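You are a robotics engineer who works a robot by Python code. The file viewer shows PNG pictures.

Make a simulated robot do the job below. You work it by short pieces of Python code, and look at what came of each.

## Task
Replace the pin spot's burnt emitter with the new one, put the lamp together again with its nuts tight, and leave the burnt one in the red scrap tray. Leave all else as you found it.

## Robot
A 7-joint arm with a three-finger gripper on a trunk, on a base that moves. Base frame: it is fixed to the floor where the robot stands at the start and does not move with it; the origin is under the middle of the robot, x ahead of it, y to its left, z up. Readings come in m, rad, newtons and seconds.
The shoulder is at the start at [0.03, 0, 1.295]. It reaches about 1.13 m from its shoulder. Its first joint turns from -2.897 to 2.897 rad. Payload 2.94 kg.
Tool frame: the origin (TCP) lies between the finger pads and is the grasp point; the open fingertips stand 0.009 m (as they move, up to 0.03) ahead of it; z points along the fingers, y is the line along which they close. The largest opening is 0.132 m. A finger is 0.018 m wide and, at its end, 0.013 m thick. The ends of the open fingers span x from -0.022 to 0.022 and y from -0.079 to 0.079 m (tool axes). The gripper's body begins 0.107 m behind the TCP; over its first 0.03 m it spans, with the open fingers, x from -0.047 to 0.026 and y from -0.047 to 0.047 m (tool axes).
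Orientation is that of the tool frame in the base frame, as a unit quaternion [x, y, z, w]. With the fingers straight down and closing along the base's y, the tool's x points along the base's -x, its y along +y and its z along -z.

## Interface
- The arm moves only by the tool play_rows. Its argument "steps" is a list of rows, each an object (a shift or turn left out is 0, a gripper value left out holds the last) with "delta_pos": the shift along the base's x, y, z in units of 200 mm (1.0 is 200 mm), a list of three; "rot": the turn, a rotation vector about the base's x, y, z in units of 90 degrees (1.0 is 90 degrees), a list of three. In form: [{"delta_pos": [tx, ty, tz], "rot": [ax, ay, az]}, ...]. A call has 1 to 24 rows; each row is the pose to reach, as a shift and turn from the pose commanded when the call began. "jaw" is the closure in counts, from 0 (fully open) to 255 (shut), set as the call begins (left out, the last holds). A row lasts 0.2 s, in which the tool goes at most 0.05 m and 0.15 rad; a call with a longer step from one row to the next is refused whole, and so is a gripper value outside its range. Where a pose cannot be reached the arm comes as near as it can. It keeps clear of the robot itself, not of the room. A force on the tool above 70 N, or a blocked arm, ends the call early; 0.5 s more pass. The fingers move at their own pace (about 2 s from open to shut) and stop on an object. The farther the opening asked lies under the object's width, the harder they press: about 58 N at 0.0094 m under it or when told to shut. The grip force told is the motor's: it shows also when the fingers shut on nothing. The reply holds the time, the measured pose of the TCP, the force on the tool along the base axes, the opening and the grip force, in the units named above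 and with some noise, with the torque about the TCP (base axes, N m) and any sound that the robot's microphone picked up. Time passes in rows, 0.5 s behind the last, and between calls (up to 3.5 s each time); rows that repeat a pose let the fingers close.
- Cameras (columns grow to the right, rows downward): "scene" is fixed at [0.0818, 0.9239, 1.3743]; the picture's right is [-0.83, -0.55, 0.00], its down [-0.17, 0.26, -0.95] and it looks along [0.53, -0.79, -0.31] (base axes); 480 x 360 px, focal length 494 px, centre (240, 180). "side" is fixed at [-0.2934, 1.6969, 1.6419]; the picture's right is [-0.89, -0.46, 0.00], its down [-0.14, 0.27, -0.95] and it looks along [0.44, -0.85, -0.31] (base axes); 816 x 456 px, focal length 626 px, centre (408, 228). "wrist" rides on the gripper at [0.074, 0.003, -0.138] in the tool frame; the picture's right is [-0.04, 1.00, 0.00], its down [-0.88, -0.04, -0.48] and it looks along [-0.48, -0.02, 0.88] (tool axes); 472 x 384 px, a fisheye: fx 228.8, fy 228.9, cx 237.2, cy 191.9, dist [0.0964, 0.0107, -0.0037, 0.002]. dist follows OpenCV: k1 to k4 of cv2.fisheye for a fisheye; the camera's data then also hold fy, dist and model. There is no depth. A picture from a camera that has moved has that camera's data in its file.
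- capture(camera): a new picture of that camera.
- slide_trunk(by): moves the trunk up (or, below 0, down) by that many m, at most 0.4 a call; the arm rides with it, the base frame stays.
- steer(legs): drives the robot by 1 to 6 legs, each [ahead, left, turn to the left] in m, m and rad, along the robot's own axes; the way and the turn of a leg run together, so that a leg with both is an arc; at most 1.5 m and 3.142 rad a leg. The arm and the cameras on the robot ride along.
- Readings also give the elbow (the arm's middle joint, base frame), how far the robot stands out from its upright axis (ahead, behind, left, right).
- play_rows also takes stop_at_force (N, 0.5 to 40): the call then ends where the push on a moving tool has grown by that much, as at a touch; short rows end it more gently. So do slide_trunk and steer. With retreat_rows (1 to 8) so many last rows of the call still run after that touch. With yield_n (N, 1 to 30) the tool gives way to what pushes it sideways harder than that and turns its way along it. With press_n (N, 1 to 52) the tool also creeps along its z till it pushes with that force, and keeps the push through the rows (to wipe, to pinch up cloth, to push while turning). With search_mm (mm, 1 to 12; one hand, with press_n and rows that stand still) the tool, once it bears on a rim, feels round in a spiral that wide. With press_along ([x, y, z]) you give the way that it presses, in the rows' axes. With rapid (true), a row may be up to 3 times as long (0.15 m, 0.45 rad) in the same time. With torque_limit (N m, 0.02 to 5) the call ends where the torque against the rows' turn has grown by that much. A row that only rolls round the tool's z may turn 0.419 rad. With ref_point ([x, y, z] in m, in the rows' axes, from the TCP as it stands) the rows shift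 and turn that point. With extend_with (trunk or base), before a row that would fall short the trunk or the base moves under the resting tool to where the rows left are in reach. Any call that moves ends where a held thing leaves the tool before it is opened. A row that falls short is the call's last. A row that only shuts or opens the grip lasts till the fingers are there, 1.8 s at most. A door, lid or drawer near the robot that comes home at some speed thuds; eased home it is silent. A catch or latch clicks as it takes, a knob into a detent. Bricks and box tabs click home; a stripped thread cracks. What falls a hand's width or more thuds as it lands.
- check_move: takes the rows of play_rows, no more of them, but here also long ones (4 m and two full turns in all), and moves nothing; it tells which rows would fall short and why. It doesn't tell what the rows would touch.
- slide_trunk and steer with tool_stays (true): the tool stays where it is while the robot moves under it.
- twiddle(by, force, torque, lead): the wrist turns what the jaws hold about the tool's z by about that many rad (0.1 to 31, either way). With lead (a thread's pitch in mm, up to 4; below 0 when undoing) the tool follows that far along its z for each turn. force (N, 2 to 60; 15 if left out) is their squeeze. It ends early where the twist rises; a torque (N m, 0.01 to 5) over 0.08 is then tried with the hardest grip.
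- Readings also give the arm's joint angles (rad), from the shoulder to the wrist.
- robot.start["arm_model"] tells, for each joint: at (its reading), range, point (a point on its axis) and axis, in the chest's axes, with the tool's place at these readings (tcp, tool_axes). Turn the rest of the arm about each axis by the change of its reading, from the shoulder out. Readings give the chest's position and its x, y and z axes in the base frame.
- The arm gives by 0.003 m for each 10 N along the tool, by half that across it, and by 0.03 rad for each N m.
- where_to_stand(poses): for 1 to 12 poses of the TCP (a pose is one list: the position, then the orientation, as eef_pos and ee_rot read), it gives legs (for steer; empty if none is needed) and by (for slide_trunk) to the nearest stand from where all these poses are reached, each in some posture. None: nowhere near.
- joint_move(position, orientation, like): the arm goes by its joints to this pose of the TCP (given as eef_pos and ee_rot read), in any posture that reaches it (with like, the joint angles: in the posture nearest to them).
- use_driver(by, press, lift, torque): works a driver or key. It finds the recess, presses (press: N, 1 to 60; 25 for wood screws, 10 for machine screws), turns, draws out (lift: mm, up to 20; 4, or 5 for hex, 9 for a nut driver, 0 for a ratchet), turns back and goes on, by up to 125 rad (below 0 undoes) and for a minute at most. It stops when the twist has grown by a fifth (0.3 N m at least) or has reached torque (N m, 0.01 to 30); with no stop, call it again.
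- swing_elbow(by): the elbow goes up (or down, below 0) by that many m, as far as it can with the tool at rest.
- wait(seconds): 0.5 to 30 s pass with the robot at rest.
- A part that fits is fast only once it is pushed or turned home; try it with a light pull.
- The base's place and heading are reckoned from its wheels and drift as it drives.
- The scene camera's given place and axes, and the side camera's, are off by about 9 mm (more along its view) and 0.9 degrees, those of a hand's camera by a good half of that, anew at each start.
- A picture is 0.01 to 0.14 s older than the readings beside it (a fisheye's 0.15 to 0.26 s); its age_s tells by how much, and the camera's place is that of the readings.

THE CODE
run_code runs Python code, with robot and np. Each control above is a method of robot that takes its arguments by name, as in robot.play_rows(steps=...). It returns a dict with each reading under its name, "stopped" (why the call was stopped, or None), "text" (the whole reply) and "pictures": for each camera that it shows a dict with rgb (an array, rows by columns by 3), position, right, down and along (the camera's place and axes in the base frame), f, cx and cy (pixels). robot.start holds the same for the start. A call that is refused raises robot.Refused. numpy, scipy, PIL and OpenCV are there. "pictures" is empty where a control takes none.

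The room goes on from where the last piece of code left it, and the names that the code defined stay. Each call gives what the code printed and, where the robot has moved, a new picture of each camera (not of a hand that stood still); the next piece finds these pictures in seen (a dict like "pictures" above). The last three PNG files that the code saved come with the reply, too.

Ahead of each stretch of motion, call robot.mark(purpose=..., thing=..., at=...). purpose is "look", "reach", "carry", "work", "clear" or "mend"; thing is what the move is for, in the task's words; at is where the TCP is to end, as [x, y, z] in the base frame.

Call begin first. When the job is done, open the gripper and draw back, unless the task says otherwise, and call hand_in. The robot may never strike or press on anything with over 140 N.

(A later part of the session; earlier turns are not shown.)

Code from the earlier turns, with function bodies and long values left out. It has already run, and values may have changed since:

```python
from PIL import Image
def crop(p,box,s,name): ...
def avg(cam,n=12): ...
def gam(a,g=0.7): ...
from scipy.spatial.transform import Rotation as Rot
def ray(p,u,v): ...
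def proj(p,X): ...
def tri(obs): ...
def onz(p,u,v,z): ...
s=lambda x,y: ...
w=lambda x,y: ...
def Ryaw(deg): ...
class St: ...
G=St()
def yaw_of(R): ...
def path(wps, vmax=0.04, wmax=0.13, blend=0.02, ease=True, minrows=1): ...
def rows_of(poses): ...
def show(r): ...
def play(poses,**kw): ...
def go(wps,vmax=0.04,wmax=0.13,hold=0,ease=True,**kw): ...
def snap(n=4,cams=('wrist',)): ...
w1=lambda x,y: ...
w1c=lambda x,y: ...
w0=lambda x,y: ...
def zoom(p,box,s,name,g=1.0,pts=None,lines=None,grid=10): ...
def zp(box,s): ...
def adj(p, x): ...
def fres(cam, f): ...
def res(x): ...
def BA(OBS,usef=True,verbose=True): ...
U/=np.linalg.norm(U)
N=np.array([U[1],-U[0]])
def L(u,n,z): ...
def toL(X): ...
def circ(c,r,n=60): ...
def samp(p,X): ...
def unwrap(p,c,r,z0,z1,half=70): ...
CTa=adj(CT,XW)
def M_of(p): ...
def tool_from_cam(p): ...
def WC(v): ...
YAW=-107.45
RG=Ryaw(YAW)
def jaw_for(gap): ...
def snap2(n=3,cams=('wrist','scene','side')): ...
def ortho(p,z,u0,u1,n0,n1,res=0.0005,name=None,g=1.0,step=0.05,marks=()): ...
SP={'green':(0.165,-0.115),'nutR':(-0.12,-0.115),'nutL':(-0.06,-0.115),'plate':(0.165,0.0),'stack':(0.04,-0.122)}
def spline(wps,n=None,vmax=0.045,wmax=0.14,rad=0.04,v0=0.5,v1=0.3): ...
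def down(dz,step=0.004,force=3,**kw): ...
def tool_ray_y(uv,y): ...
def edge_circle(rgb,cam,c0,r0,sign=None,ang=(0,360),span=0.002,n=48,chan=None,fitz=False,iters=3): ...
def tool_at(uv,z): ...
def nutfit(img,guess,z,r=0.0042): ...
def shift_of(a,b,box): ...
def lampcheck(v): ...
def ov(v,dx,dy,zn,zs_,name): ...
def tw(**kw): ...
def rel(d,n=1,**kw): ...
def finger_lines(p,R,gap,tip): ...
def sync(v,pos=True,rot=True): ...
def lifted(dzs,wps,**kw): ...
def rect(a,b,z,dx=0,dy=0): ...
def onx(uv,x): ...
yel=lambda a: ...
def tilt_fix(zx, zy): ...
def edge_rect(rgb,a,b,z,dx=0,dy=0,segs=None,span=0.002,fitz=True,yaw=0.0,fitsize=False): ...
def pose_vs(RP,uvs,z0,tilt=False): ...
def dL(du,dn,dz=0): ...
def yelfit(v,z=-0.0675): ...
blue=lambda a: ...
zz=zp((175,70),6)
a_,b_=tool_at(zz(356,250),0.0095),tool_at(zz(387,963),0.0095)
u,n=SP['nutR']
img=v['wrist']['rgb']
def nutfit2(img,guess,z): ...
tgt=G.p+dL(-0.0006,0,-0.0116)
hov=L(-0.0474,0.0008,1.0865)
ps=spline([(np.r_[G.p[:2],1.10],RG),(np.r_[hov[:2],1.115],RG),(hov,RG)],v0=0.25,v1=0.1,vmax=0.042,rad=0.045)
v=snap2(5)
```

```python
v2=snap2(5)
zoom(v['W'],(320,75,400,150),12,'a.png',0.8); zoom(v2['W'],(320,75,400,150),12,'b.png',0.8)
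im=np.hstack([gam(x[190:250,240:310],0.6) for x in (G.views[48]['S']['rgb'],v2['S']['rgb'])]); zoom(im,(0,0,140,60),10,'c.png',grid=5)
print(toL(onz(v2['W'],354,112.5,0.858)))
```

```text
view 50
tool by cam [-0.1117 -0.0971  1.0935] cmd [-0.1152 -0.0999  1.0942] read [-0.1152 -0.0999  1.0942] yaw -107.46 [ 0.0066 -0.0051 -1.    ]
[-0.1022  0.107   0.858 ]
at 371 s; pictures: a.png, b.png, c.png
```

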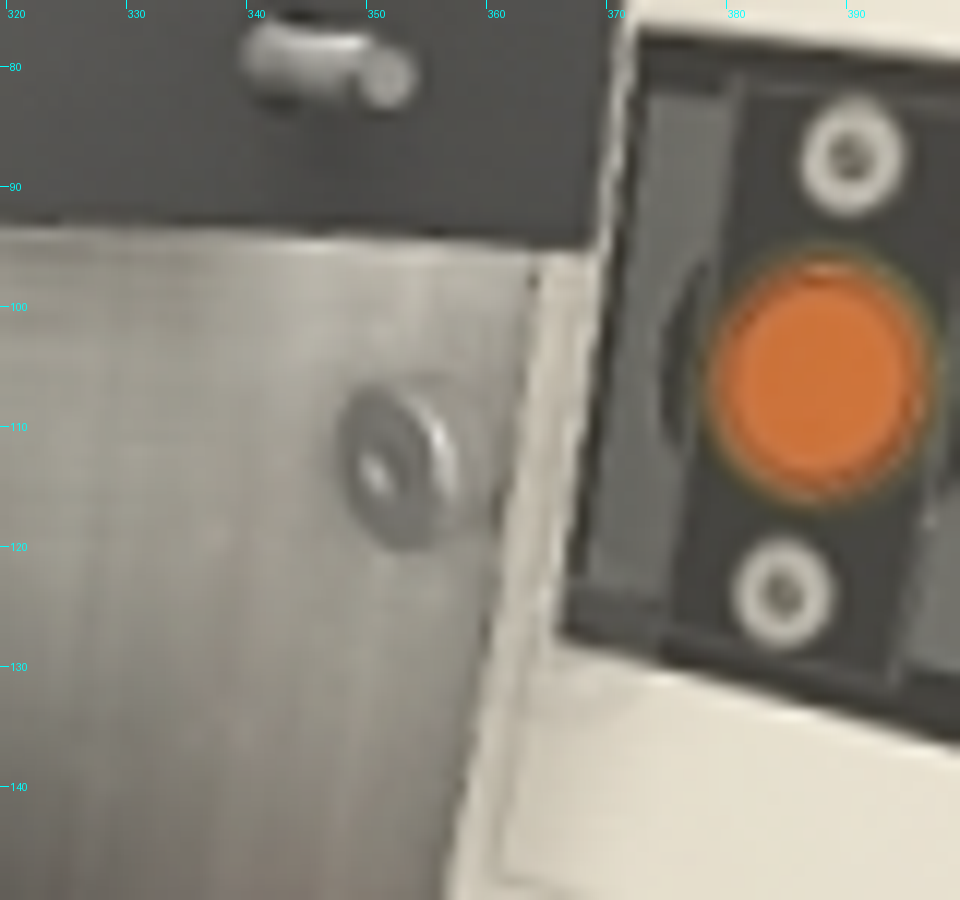

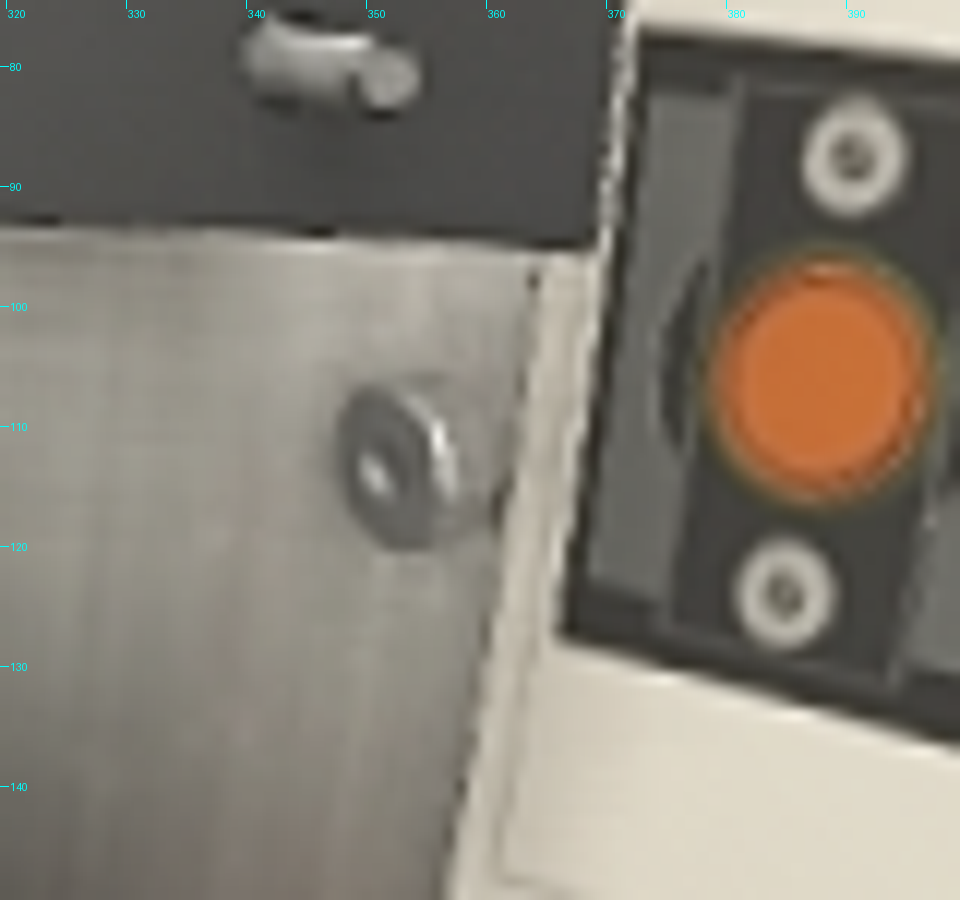

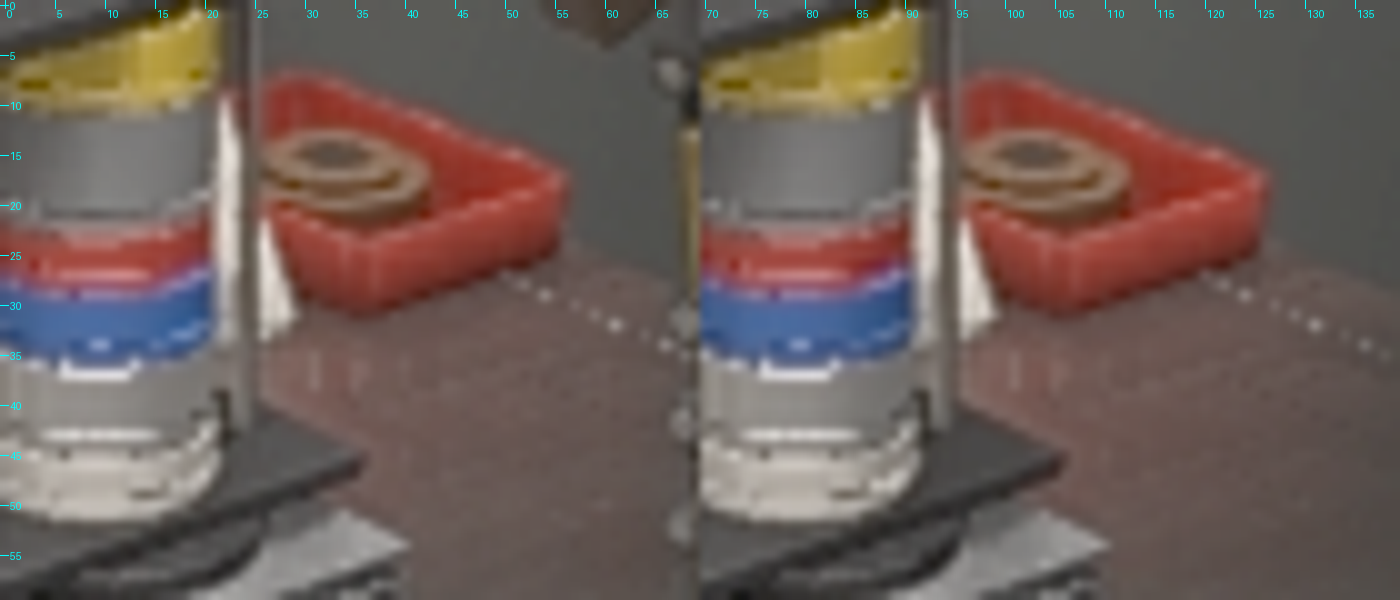

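```python
robot.mark(purpose='mend',thing='right nut',at=G.p.tolist())
r=robot.wait(seconds=1.5); G.last=r; show(r)
v=snap2(5)
zoom(v['W'],(320,75,400,150),12,'a.png',0.8)
def tile(items,name,cols=3):
    ims=[]
    for a,box,s,g in items:
        a=a['rgb'] if isinstance(a,dict) else a
        im=Image.fromarray(gam(a,g)).crop(box); ims.append(im.resize((im.width*s,im.height*s),Image.BICUBIC))
    w=max(i.width for i in ims); h=max(i.height for i in ims); out=Image.new('RGB',(w*cols,h*(-(-len(ims)//cols))))
    for k,i in enumerate(ims): out.paste(i,((k%cols)*w,(k//cols)*h))
    out.save(name)
V=G.views
tile([(V[34]['W'],(103,0,153,50),9,1),(V[33]['W'],(115,0,165,50),9,1),(V[32]['W'],(255,0,320,65),7,1),(V[37]['W'],(120,180,170,270),5,0.7),(V[47]['S'],(290,245,335,275),10,0.7),(V[18]['W'],(212,20,257,60),10,1)],'b.png')
tile([(V[17]['S'],(250,165,280,195),15,0.6),(V[13]['S'],(220,170,250,200),15,0.6),(V[5]['S'],(250,165,280,195),15,0.6),(V[0]['wrist'],(425,300,465,340),11,0.7),(V[8]['W'],(220,235,260,275),11,0.6),(V[2]['wrist'],(375,175,400,200),18,1)],'c.png')
```

```text
t 372.4 p [0.5413, -0.0621, 1.0918] cmd [ 0.5392 -0.0629  1.0942] yaw -107.57 z [ 0.0096 -0.0029 -1.    ] F [0.2, -0.3, 0.0] T [0.01, 0.0, 0.03] gap 0.017 gf 0.1 | stop: None
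   mean force [-0.12, -0.11, -0.24]
view 51
tool by cam [-0.1112 -0.0978  1.0921] cmd [-0.1152 -0.0999  1.0942] read [-0.1139 -0.0981  1.0918] yaw -107.57 [ 0.0048 -0.0037 -1.    ]
at 372 s; pictures: scene, wrist, side, a.png, b.png, c.png
```

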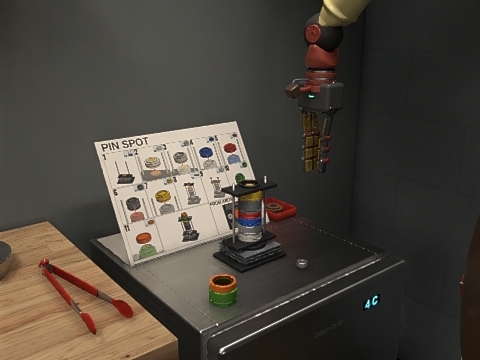

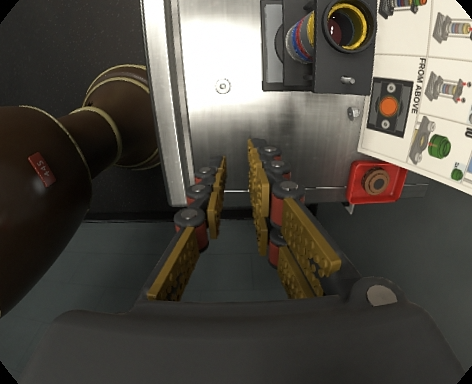

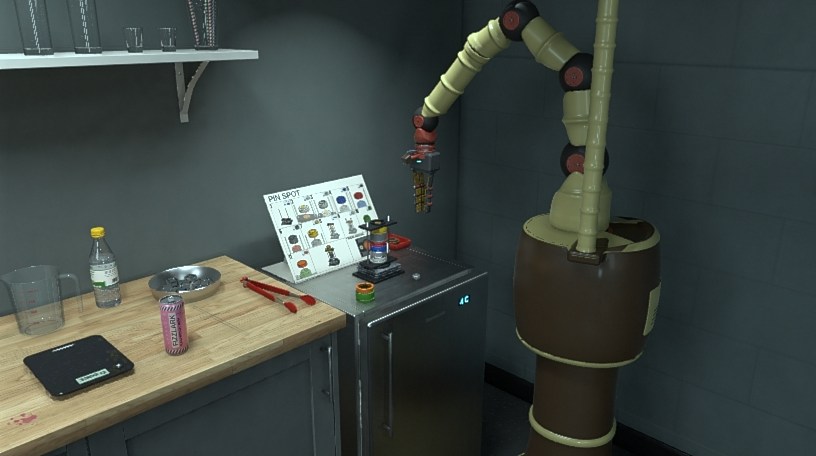

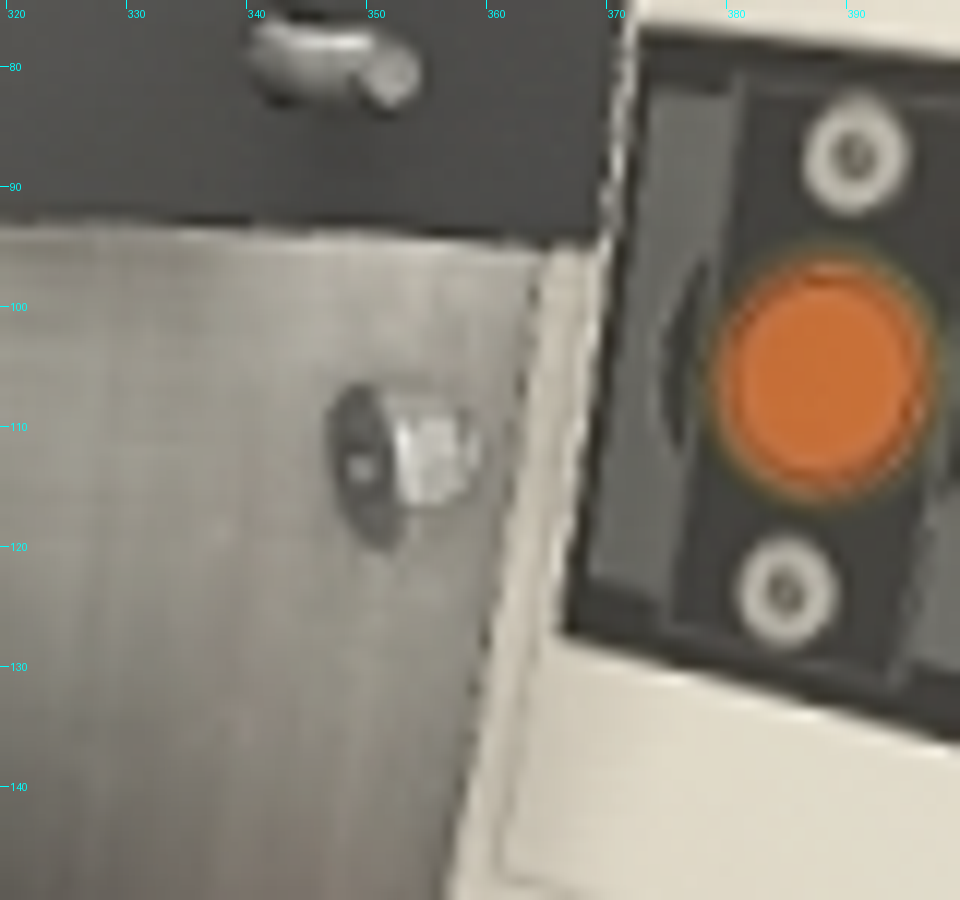

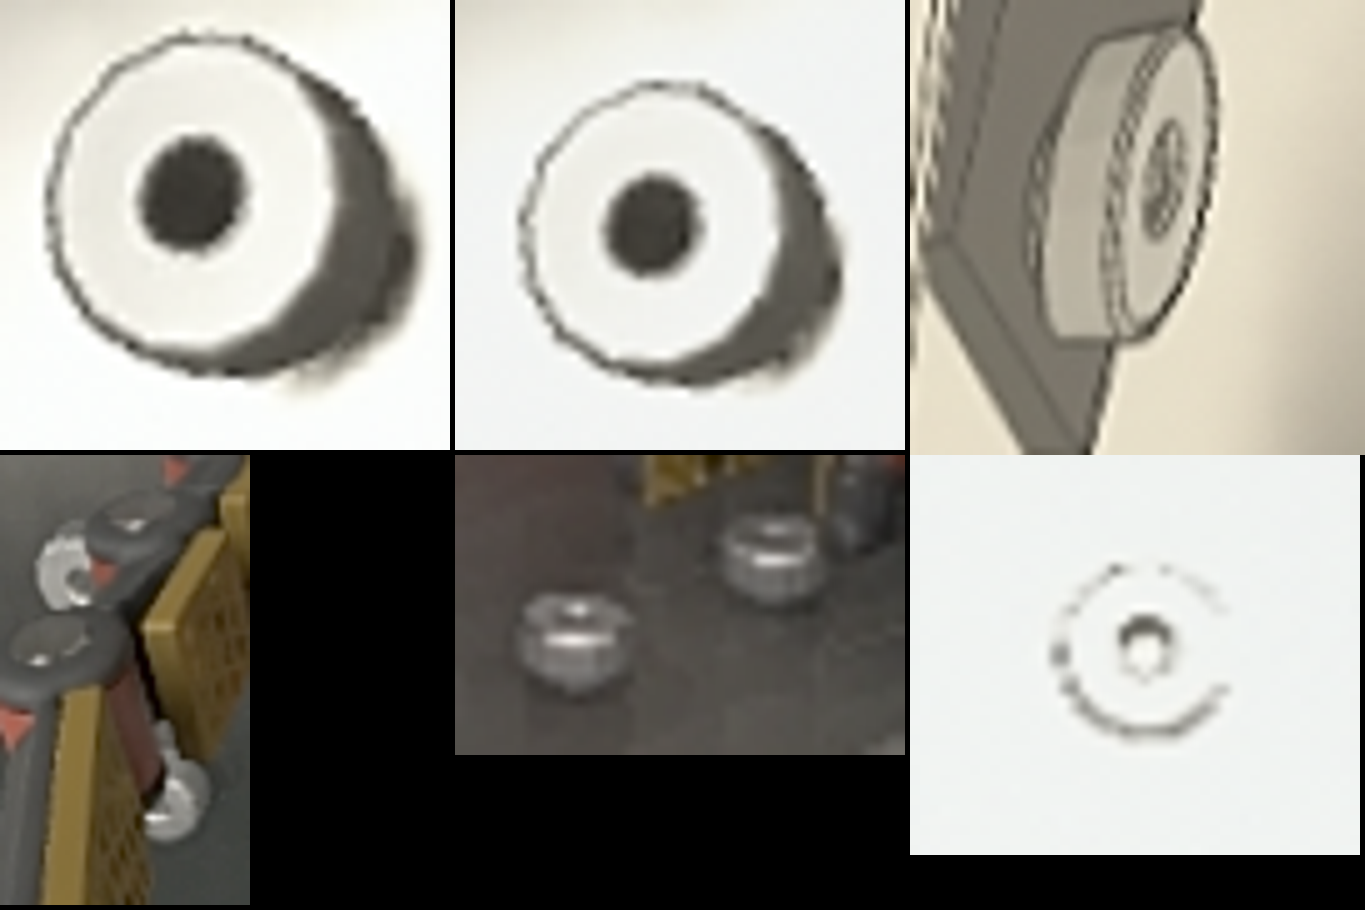

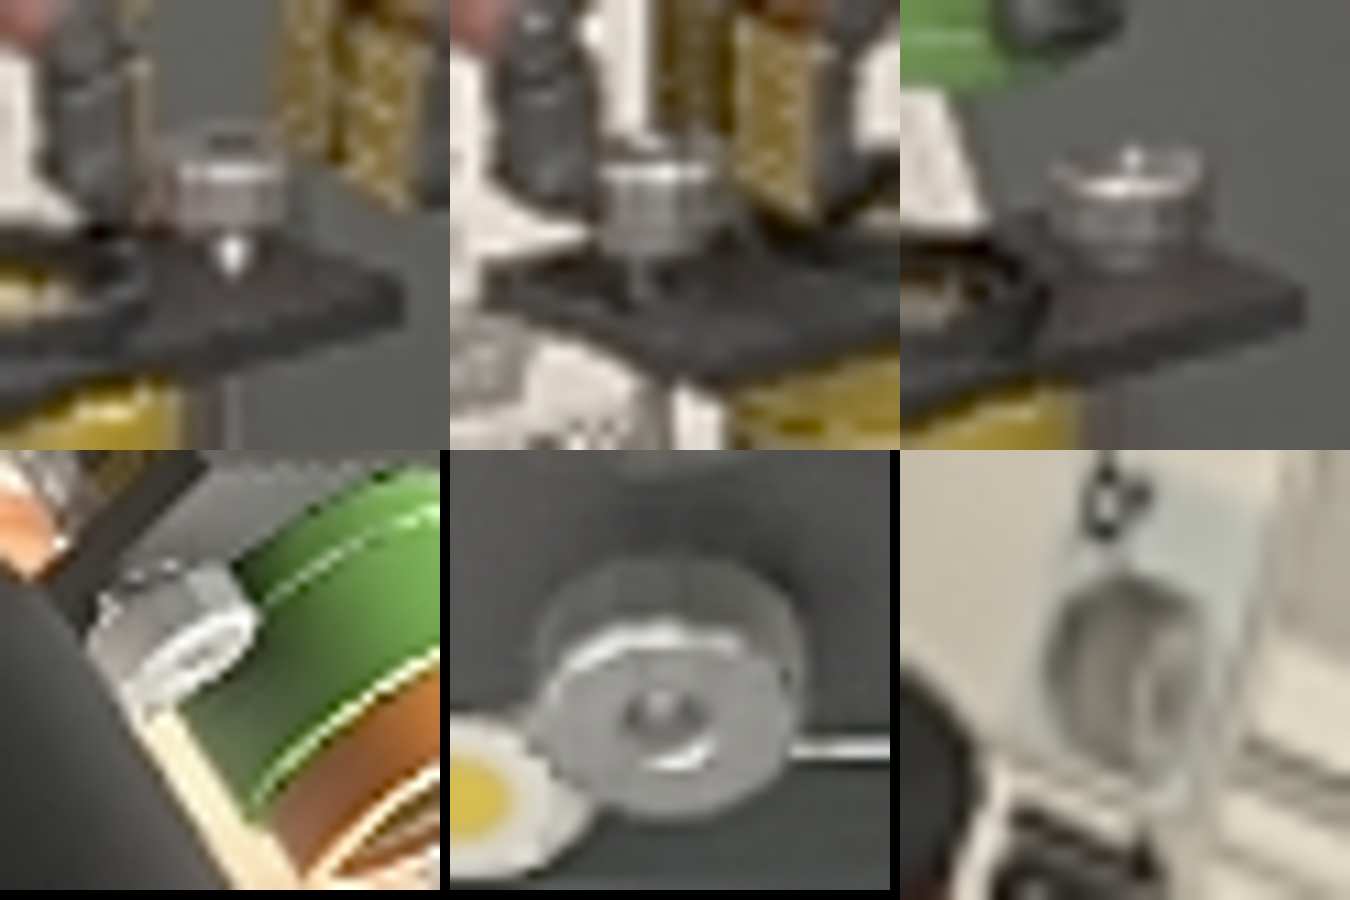

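```python
sync(v); G.R=Rot.concatenate([G.R,Rot.from_quat(G.last['ee_rot'])]).mean()
RN=Ryaw(YAW+90)
tgt=L(-0.104,0.095,0.925)
robot.mark(purpose='mend',thing='right nut',at=tgt.tolist())
ps=spline([(L(-0.112,0.085,1.09),RN),(tgt,RN)],v0=0.4,v1=0.12,rad=0.06)
print(len(ps)); r=play(ps+[ps[-1]]*2,jaw=jaw_for(0.045))
v=snap2(6)
zoom(v['W'],(195,115,285,205),12,'a.png',0.9); ortho(v['W'],0.859,-0.15,-0.05,0.06,0.16,res=0.0001,step=0.01,name='b.png')
```

```text
17
t 376.3 p [0.7281, -0.1137, 0.9256] cmd [ 0.7285 -0.1106  0.925 ] yaw -17.36 z [-0.002   0.0003 -1.    ] F [0.4, 0.3, -0.2] T [0.0, -0.02, 0.0] gap 0.0445 gf 0.1 | stop: None
   mean force [-0.11, 0.37, -0.48]
   joints allow a turn about the tool's z of [2.793, -3.142]
view 52
tool by cam [-0.1054  0.0953  0.9255] cmd [-0.104  0.095  0.925] read [-0.107   0.0956  0.9256] yaw -17.32 [-0.0014 -0.0011 -1.    ]
at 376 s; pictures: scene, wrist, side, a.png, b.png
```

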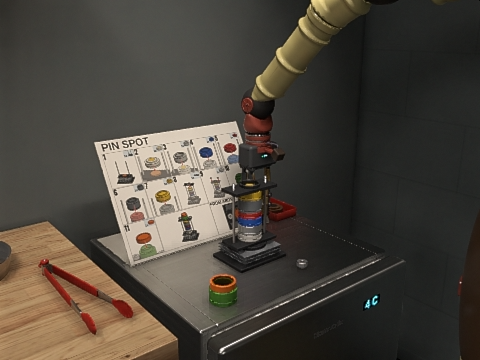

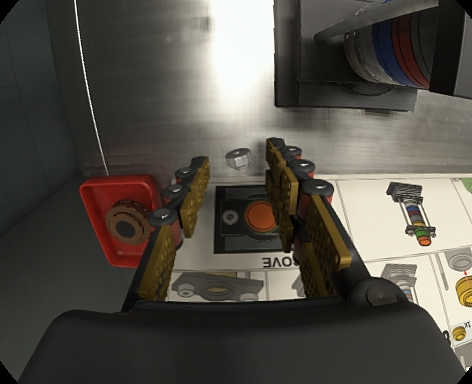

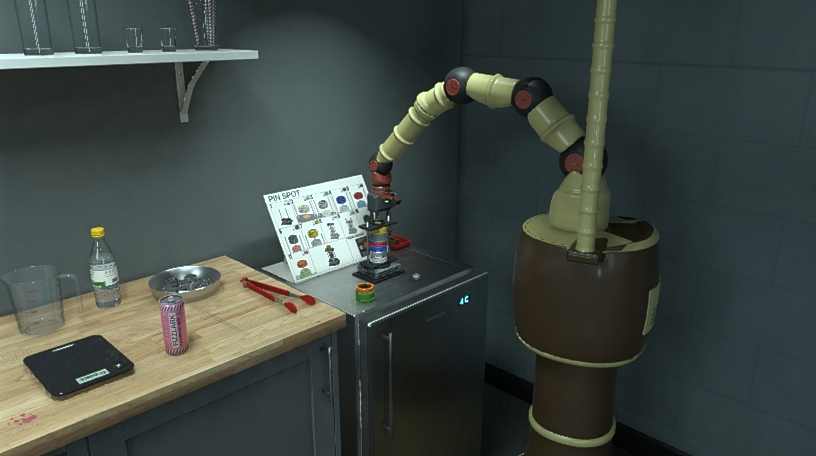

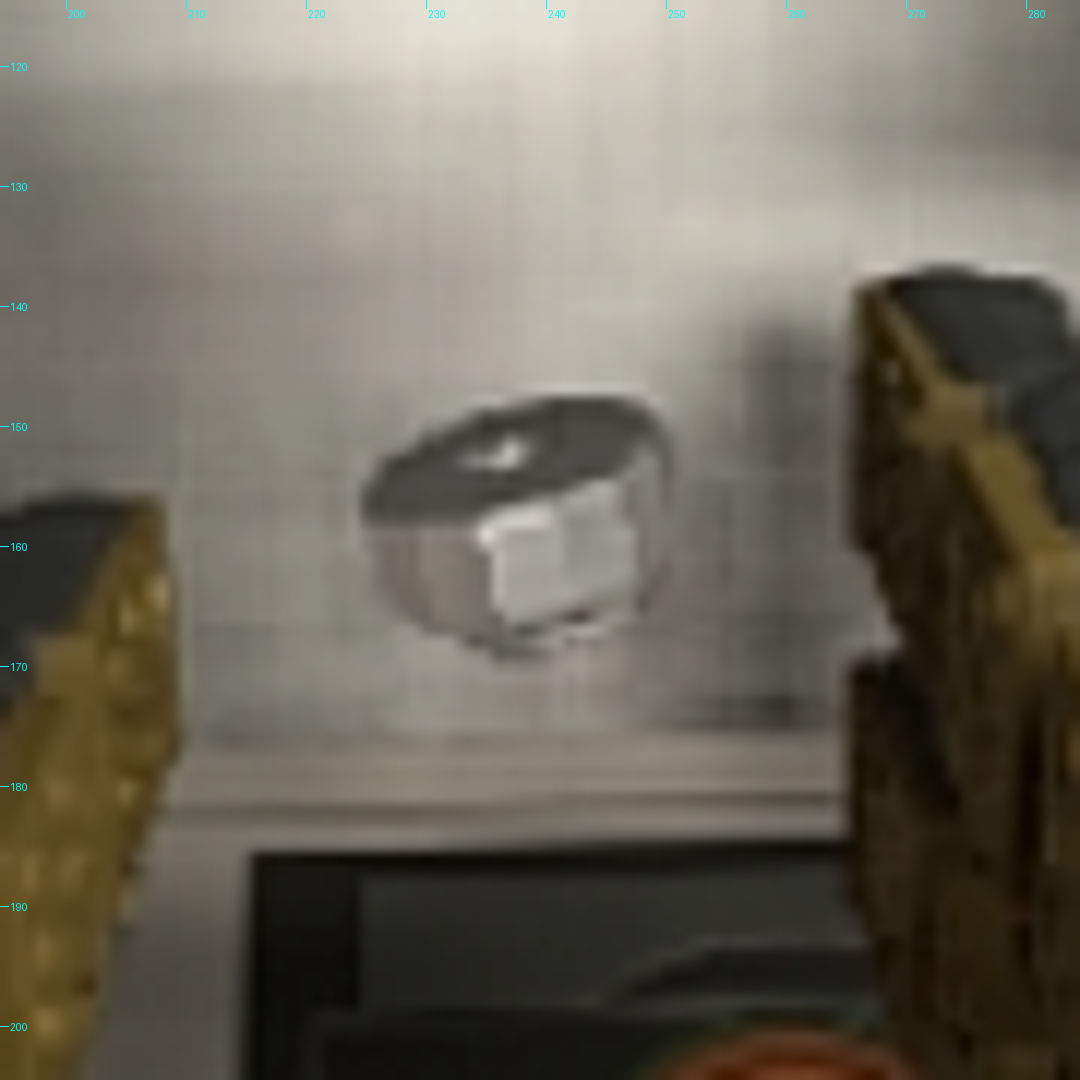

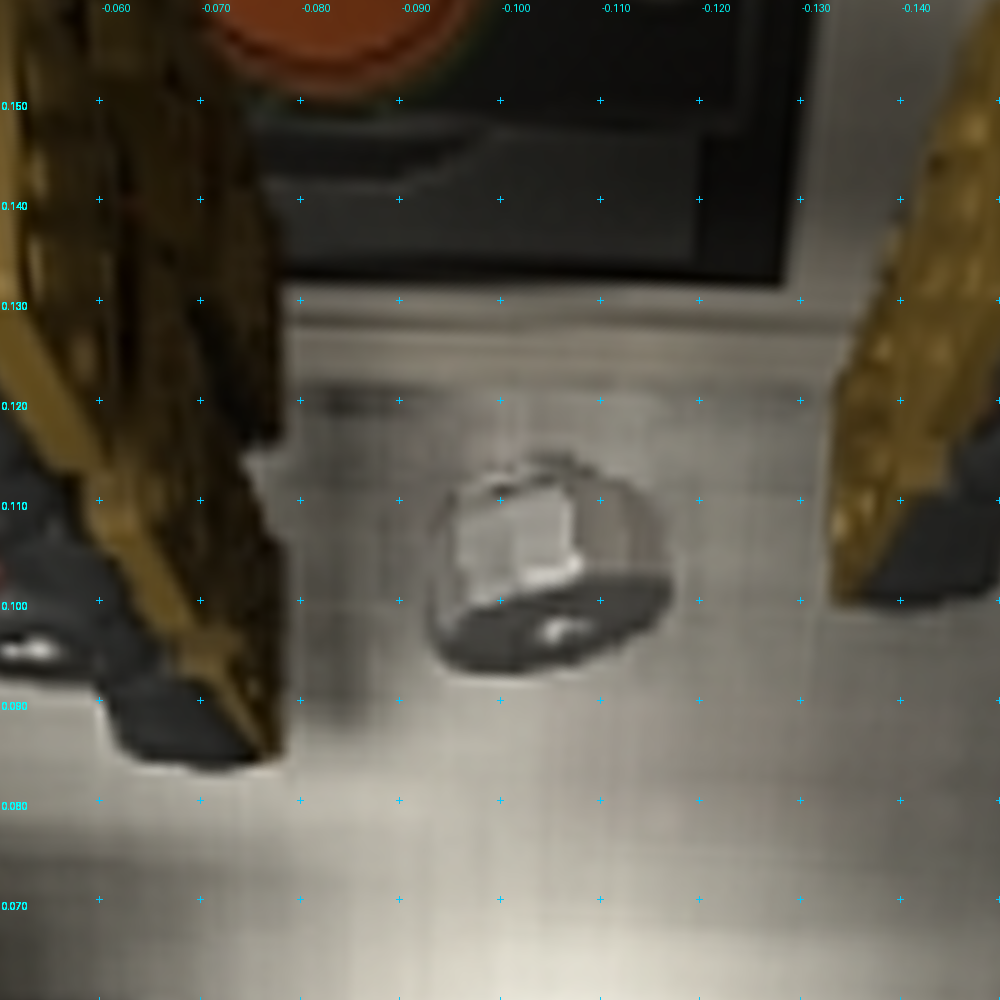

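```python
def nut_lines(c,a,R=0.0122,T=0.010,Rb=0.007,Tb=0.004):
    a=np.array(a,float)/np.linalg.norm(a); e1=np.cross(a,[0,0,1.]) if abs(a[2])<0.99 else np.array([1.,0,0]); e1/=np.linalg.norm(e1); e2=np.cross(a,e1)
    t=np.linspace(0,2*np.pi,49)[:,None]; ring=lambda o,r:np.array(c)-o*a+r*(np.cos(t)*e1+np.sin(t)*e2)
    return [ring(0,R-0.001),ring(0.001,R),ring(T,R),ring(T+Tb,Rb),ring(0,0.004)]
ims=[]
for ang in (12,17):
    a=np.r_[-np.sin(np.radians(ang))*U-np.cos(np.radians(ang))*N,0]; c=L(-0.1053,0.0975,0.859)
    ims.append(zoom(v['W'],(215,138,260,180),15,'a.png',0.9,lines=[proj(v['W'],l) for l in nut_lines(c,a)]))
    ims.append(zoom(V[51]['W'],(333,93,378,135),15,'a.png',0.9,lines=[proj(V[51]['W'],l) for l in nut_lines(c,a)]))
im=Image.new('RGB',(1350,1260))
for k,x in enumerate(ims): im.paste(x,((k%2)*675,(k//2)*630))
im.save('a.png')
print(toL(onz(v['W'],238,176,0.848)))
```

```text
[-0.1053  0.1265  0.848 ]
at 376 s; pictures: a.png
```

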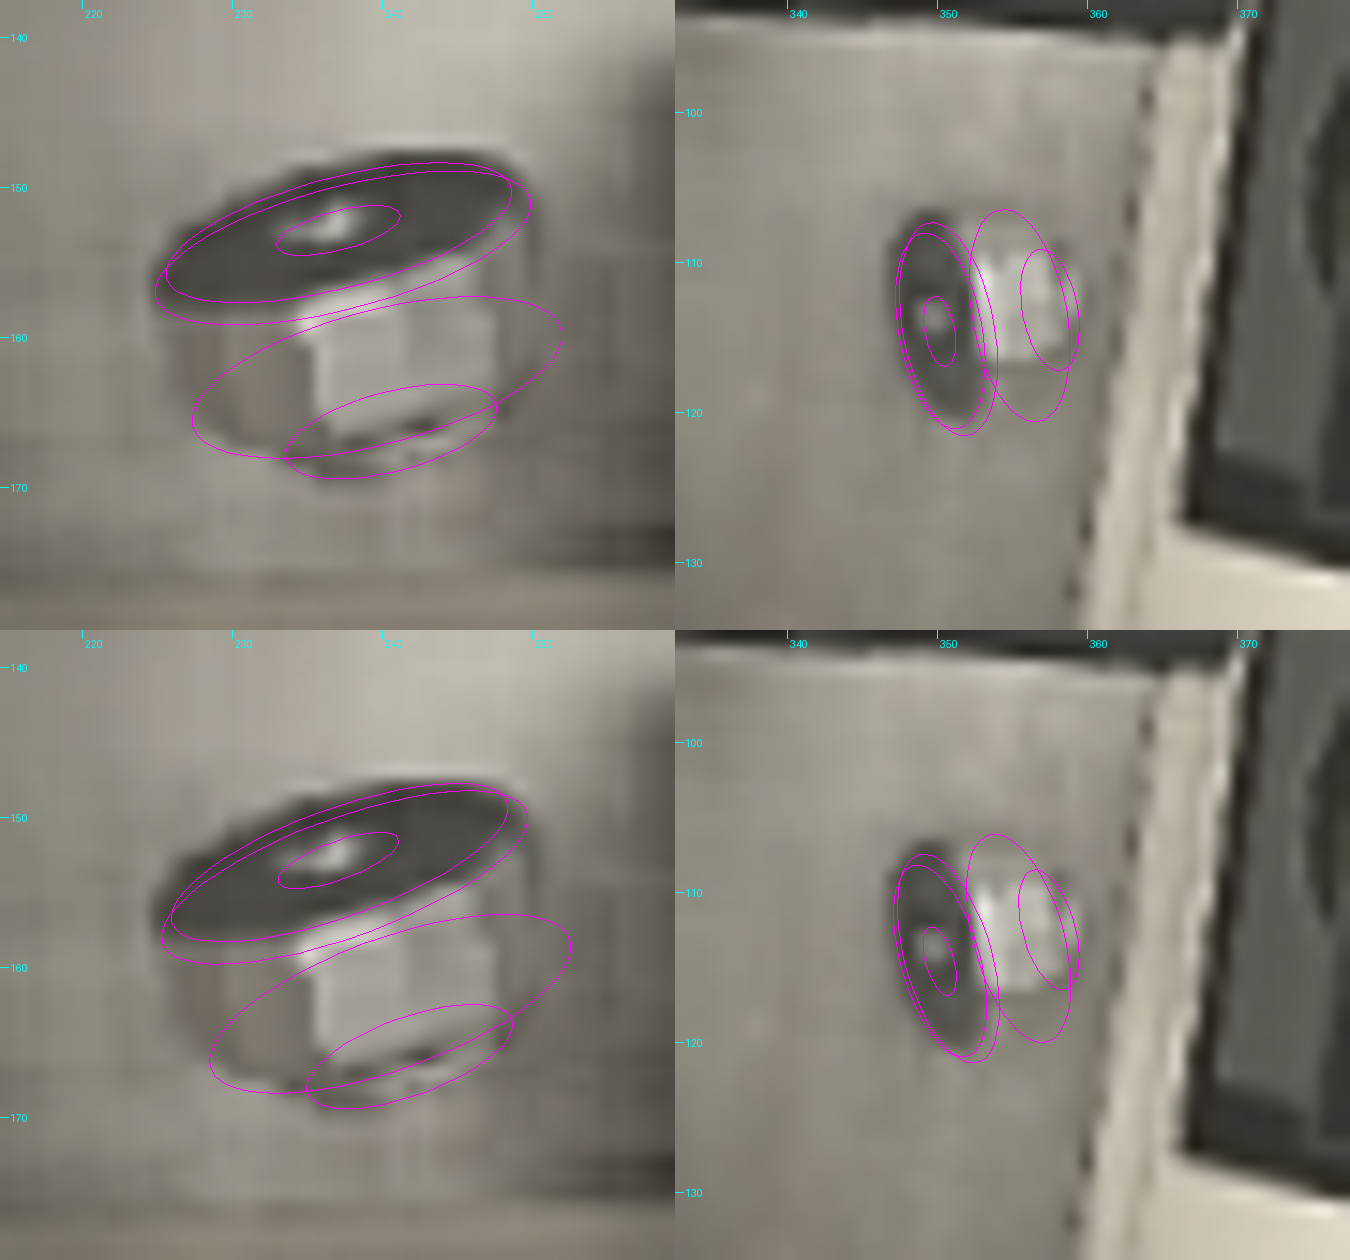

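```python
print(G.p, toL(G.p), G.R)
print(len(G.views))
```

```text
[ 0.7285 -0.1106  0.925 ] [-0.104  0.095  0.925] Rotation.from_matrix(array([[-0.954 ,  0.2999,  0.    ],
                            [ 0.2999,  0.954 ,  0.    ],
                            [ 0.    ,  0.    , -1.    ]]))
53
at 376 s; pictures: none, as the robot has not moved
```

```python
v=snap2(3)
c0=L(-0.1053,0.0972,0.859)
ang=np.radians(12)
a0=dL(-np.sin(ang),-np.cos(ang),0)
ls=[proj(v['W'],l) for l in nut_lines(c0,a0)]
q=proj(v['W'],c0)[0]; print(q)
Image.fromarray(v['wrist']['rgb']).resize((944,768),Image.BICUBIC).save('w.png')
zoom(v['W'],(int(q[0])-50,int(q[1])-45,int(q[0])+50,int(q[1])+45),9,'z1.png',g=0.8)
zoom(v['W'],(int(q[0])-50,int(q[1])-45,int(q[0])+50,int(q[1])+45),9,'z2.png',g=0.8,lines=ls)
print(G.last['text'])
```

```text
view 53
tool by cam [-0.1054  0.0953  0.9255] cmd [-0.104  0.095  0.925] read [-0.107   0.0956  0.9256] yaw -17.32 [-0.0014 -0.0011 -1.    ]
[237.0472 152.5437]
time: 376.3
eef_pos: [0.7281, -0.1137, 0.9256]
ee_rot: [0.151, 0.989, 0.0, -0.001]
ft_force: [0.4, 0.3, -0.2]
mean force: [-0.11, 0.37, -0.48]
wrist_torque: [0.0, -0.02, 0.0]
finger_gap: 0.0445
gripper_force: 0.1
joint angles: [0.162, 0.799, 0.496, 1.091, 0.003, 0.752, 0.14]
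elbow: [0.4149, -0.0599, 1.4697]
joints allow a turn about the tool's z of: [2.793, -3.142]
trunk travel left (down, up): [-0.358, 0.182]
robot x, y, heading: [0.0002, 0.0017, 0.001]
stands out: [0.787, 0.27, 0.27, 0.27]
chest position: [0.0087, -0.0003, 1.2924]
chest axes: [[1.0, 0.0, -0.0064], [0.0, 1.0, 0.0001], [0.0064, -0.0001, 1.0]]
at 376 s; pictures: w.png, z1.png, z2.png
```

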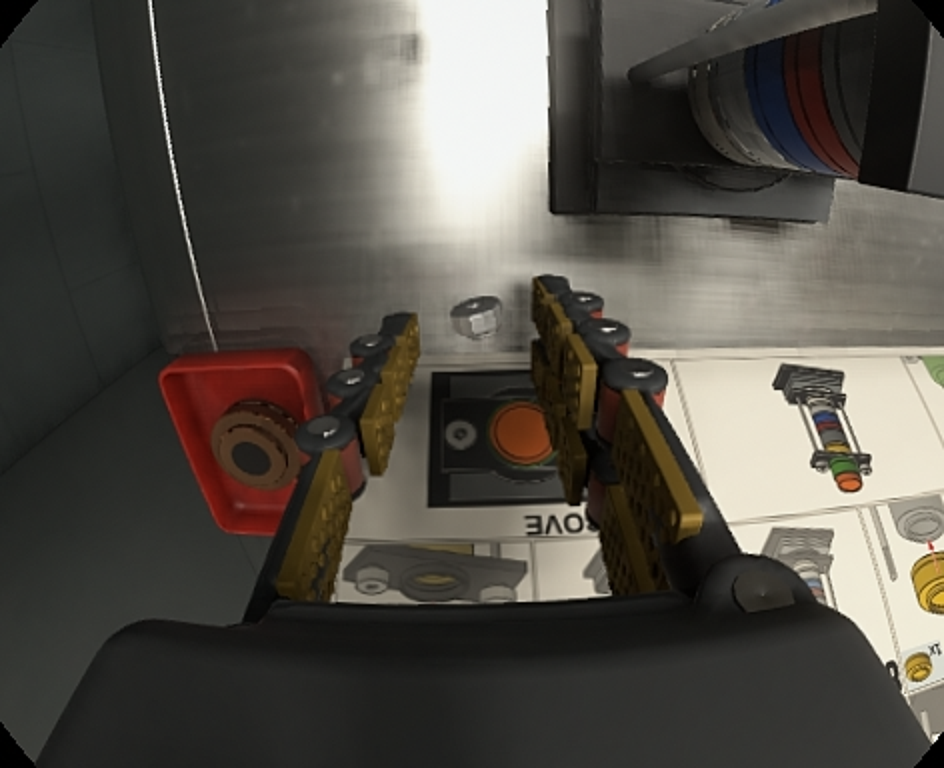

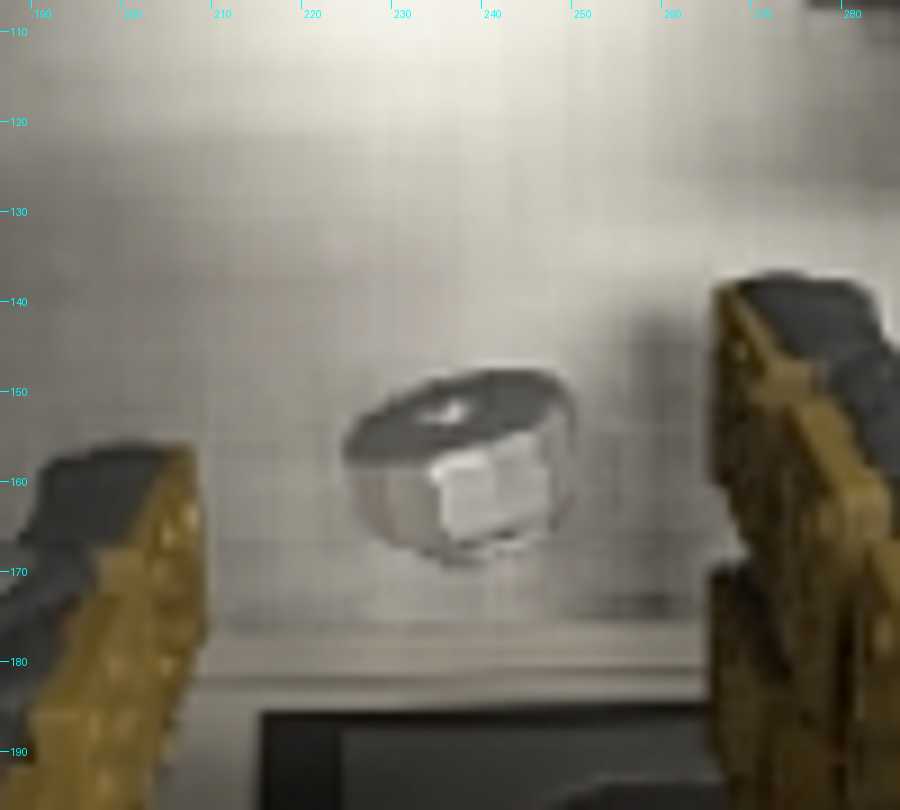

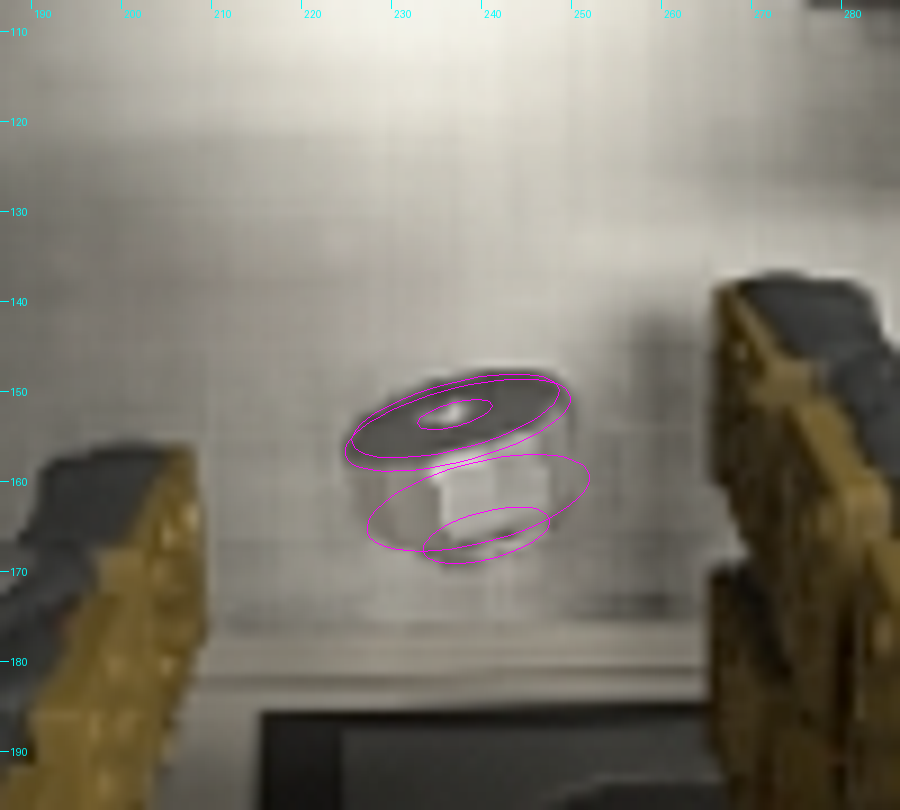

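```python
RP=Ryaw(-17.45-12)
print(toL(L(0,0,0)+RP.apply([1,0,0])), toL(L(0,0,0)+a0))
robot.mark(purpose="mend",thing="dropped right nut",at=list(L(-0.1043,0.0951,0.880)))
r=play(spline([(L(-0.1043,0.0951,0.893),RP)],vmax=0.014,wmax=0.1)+[(L(-0.1043,0.0951,0.893),RP)])
v=snap2(3)
ls=[proj(v['W'],l) for l in nut_lines(c0,a0)]
q=proj(v['W'],c0)[0]; print(q)
Image.fromarray(v['wrist']['rgb']).resize((944,768),Image.BICUBIC).save('w.png')
zoom(v['W'],(int(q[0])-50,int(q[1])-45,int(q[0])+50,int(q[1])+45),9,'z1.png',g=0.8)
zoom(v['W'],(int(q[0])-50,int(q[1])-45,int(q[0])+50,int(q[1])+45),9,'z2.png',g=0.8,lines=ls)
p_,R_=tool_from_cam(v['W']); print('nut face in tool',R_.inv().apply(c0-p_))
```

```text
[ 0.2078 -0.9782  0.    ] [-0.2079 -0.9781  0.    ]
t 377.5 p [0.7265, -0.1139, 0.8927] cmd [ 0.7285 -0.1109  0.893 ] yaw -29.66 z [-0.0005 -0.0019 -1.    ] F [0.4, 0.3, -0.6] T [0.02, 0.02, 0.01] gap 0.0445 gf 0.6 | stop: None
   joints allow a turn about the tool's z of [2.618, -3.316]
view 54
tool by cam [-0.1058  0.096   0.8919] cmd [-0.1043  0.0951  0.893 ] read [-0.1077  0.0941  0.8927] yaw -29.49 [ 0.0019 -0.0008 -1.    ]
[237.9243 164.6477]
nut face in tool [-0.001   0.0007  0.0329]
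at 378 s; pictures: scene, wrist, side, w.png, z1.png, z2.png
```

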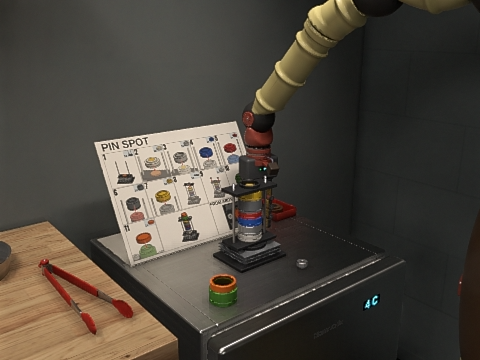

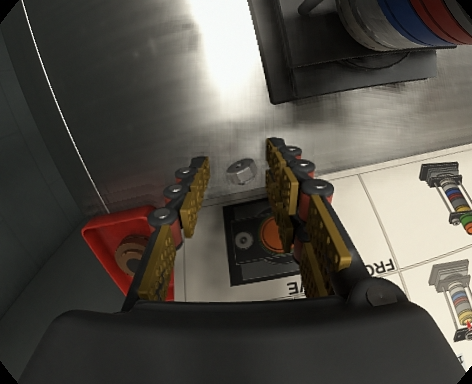

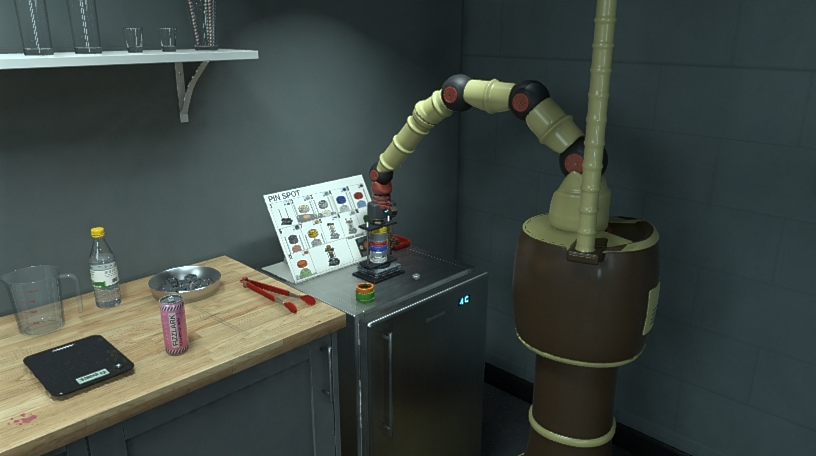

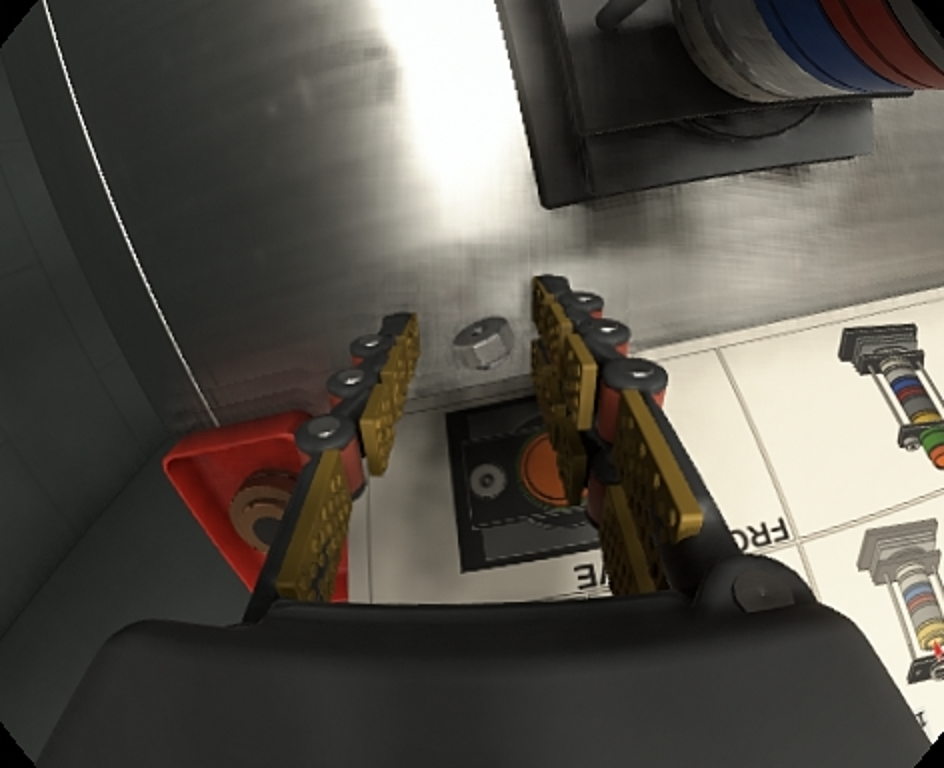

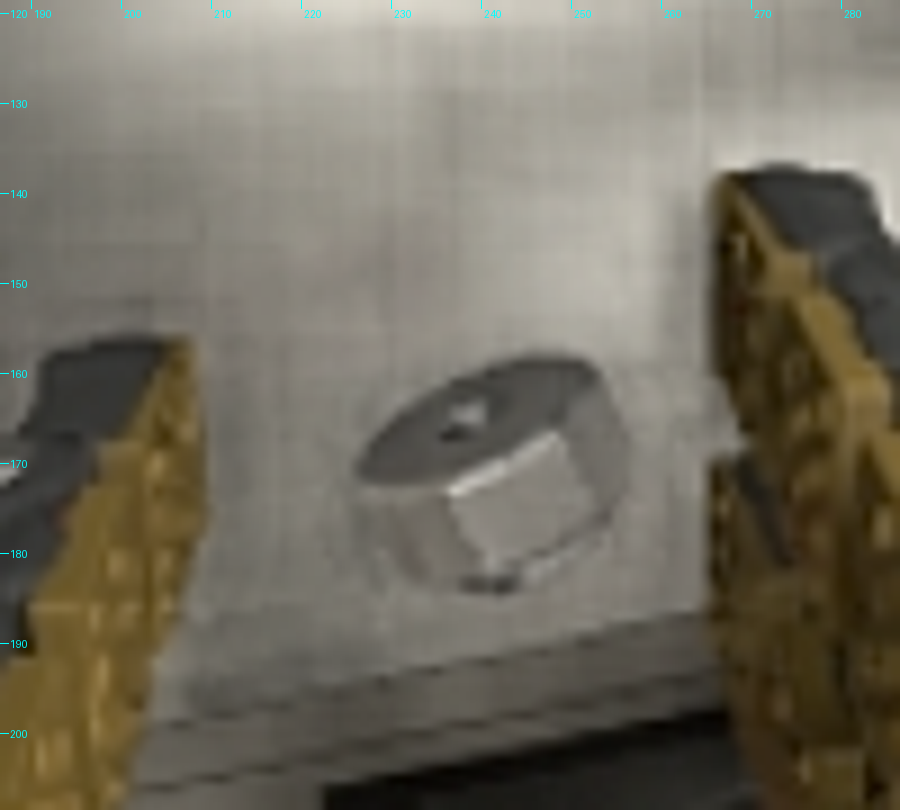

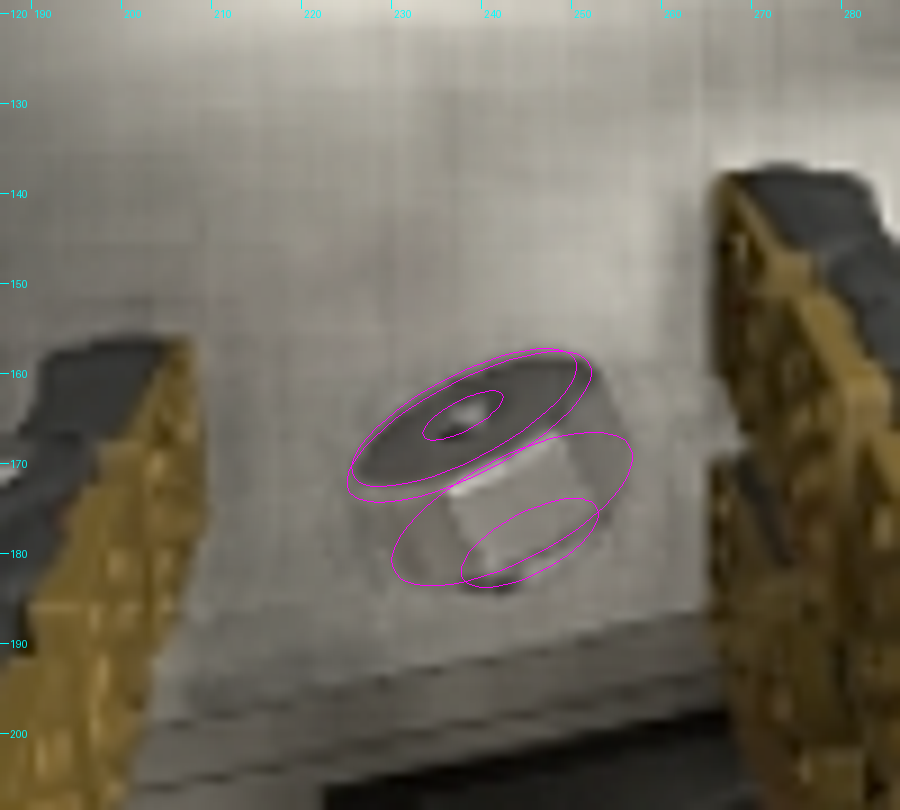

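```python
RP=Ryaw(-17.45+11)
robot.mark(purpose="mend",thing="dropped right nut",at=list(L(-0.1040,0.0946,0.880)))
pp=L(-0.1040,0.0946,0.884)
r=play(spline([(pp,RP)],vmax=0.014,wmax=0.14)+[(pp,RP)])
v=snap2(3)
ang=np.radians(11); a0=dL(-np.sin(ang),-np.cos(ang),0)
ls=[proj(v['W'],l) for l in nut_lines(c0,a0)]
q=proj(v['W'],c0)[0]; print(q)
zoom(v['W'],(int(q[0])-50,int(q[1])-45,int(q[0])+50,int(q[1])+45),9,'z1.png',g=0.8)
zoom(v['W'],(int(q[0])-50,int(q[1])-45,int(q[0])+50,int(q[1])+45),9,'z2.png',g=0.8,lines=ls)
p_,R_=tool_from_cam(v['W']); print('nut face in tool',R_.inv().apply(c0-p_))
```

```text
t 378.9 p [0.7267, -0.1107, 0.8845] cmd [ 0.7281 -0.1105  0.884 ] yaw -6.54 z [-0.004   0.0002 -1.    ] F [0.6, 0.7, -0.5] T [0.01, 0.0, 0.03] gap 0.0445 gf 0.1 | stop: None
   joints allow a turn about the tool's z of [2.967, -2.967]
view 55
tool by cam [-0.1034  0.0946  0.8846] cmd [-0.104   0.0946  0.884 ] read [-0.1046  0.0933  0.8845] yaw -6.41 [-0.0049  0.0004 -1.    ]
[234.1501 169.7782]
nut face in tool [-0.0023 -0.0024  0.0256]
at 379 s; pictures: scene, wrist, side, z1.png, z2.png
```

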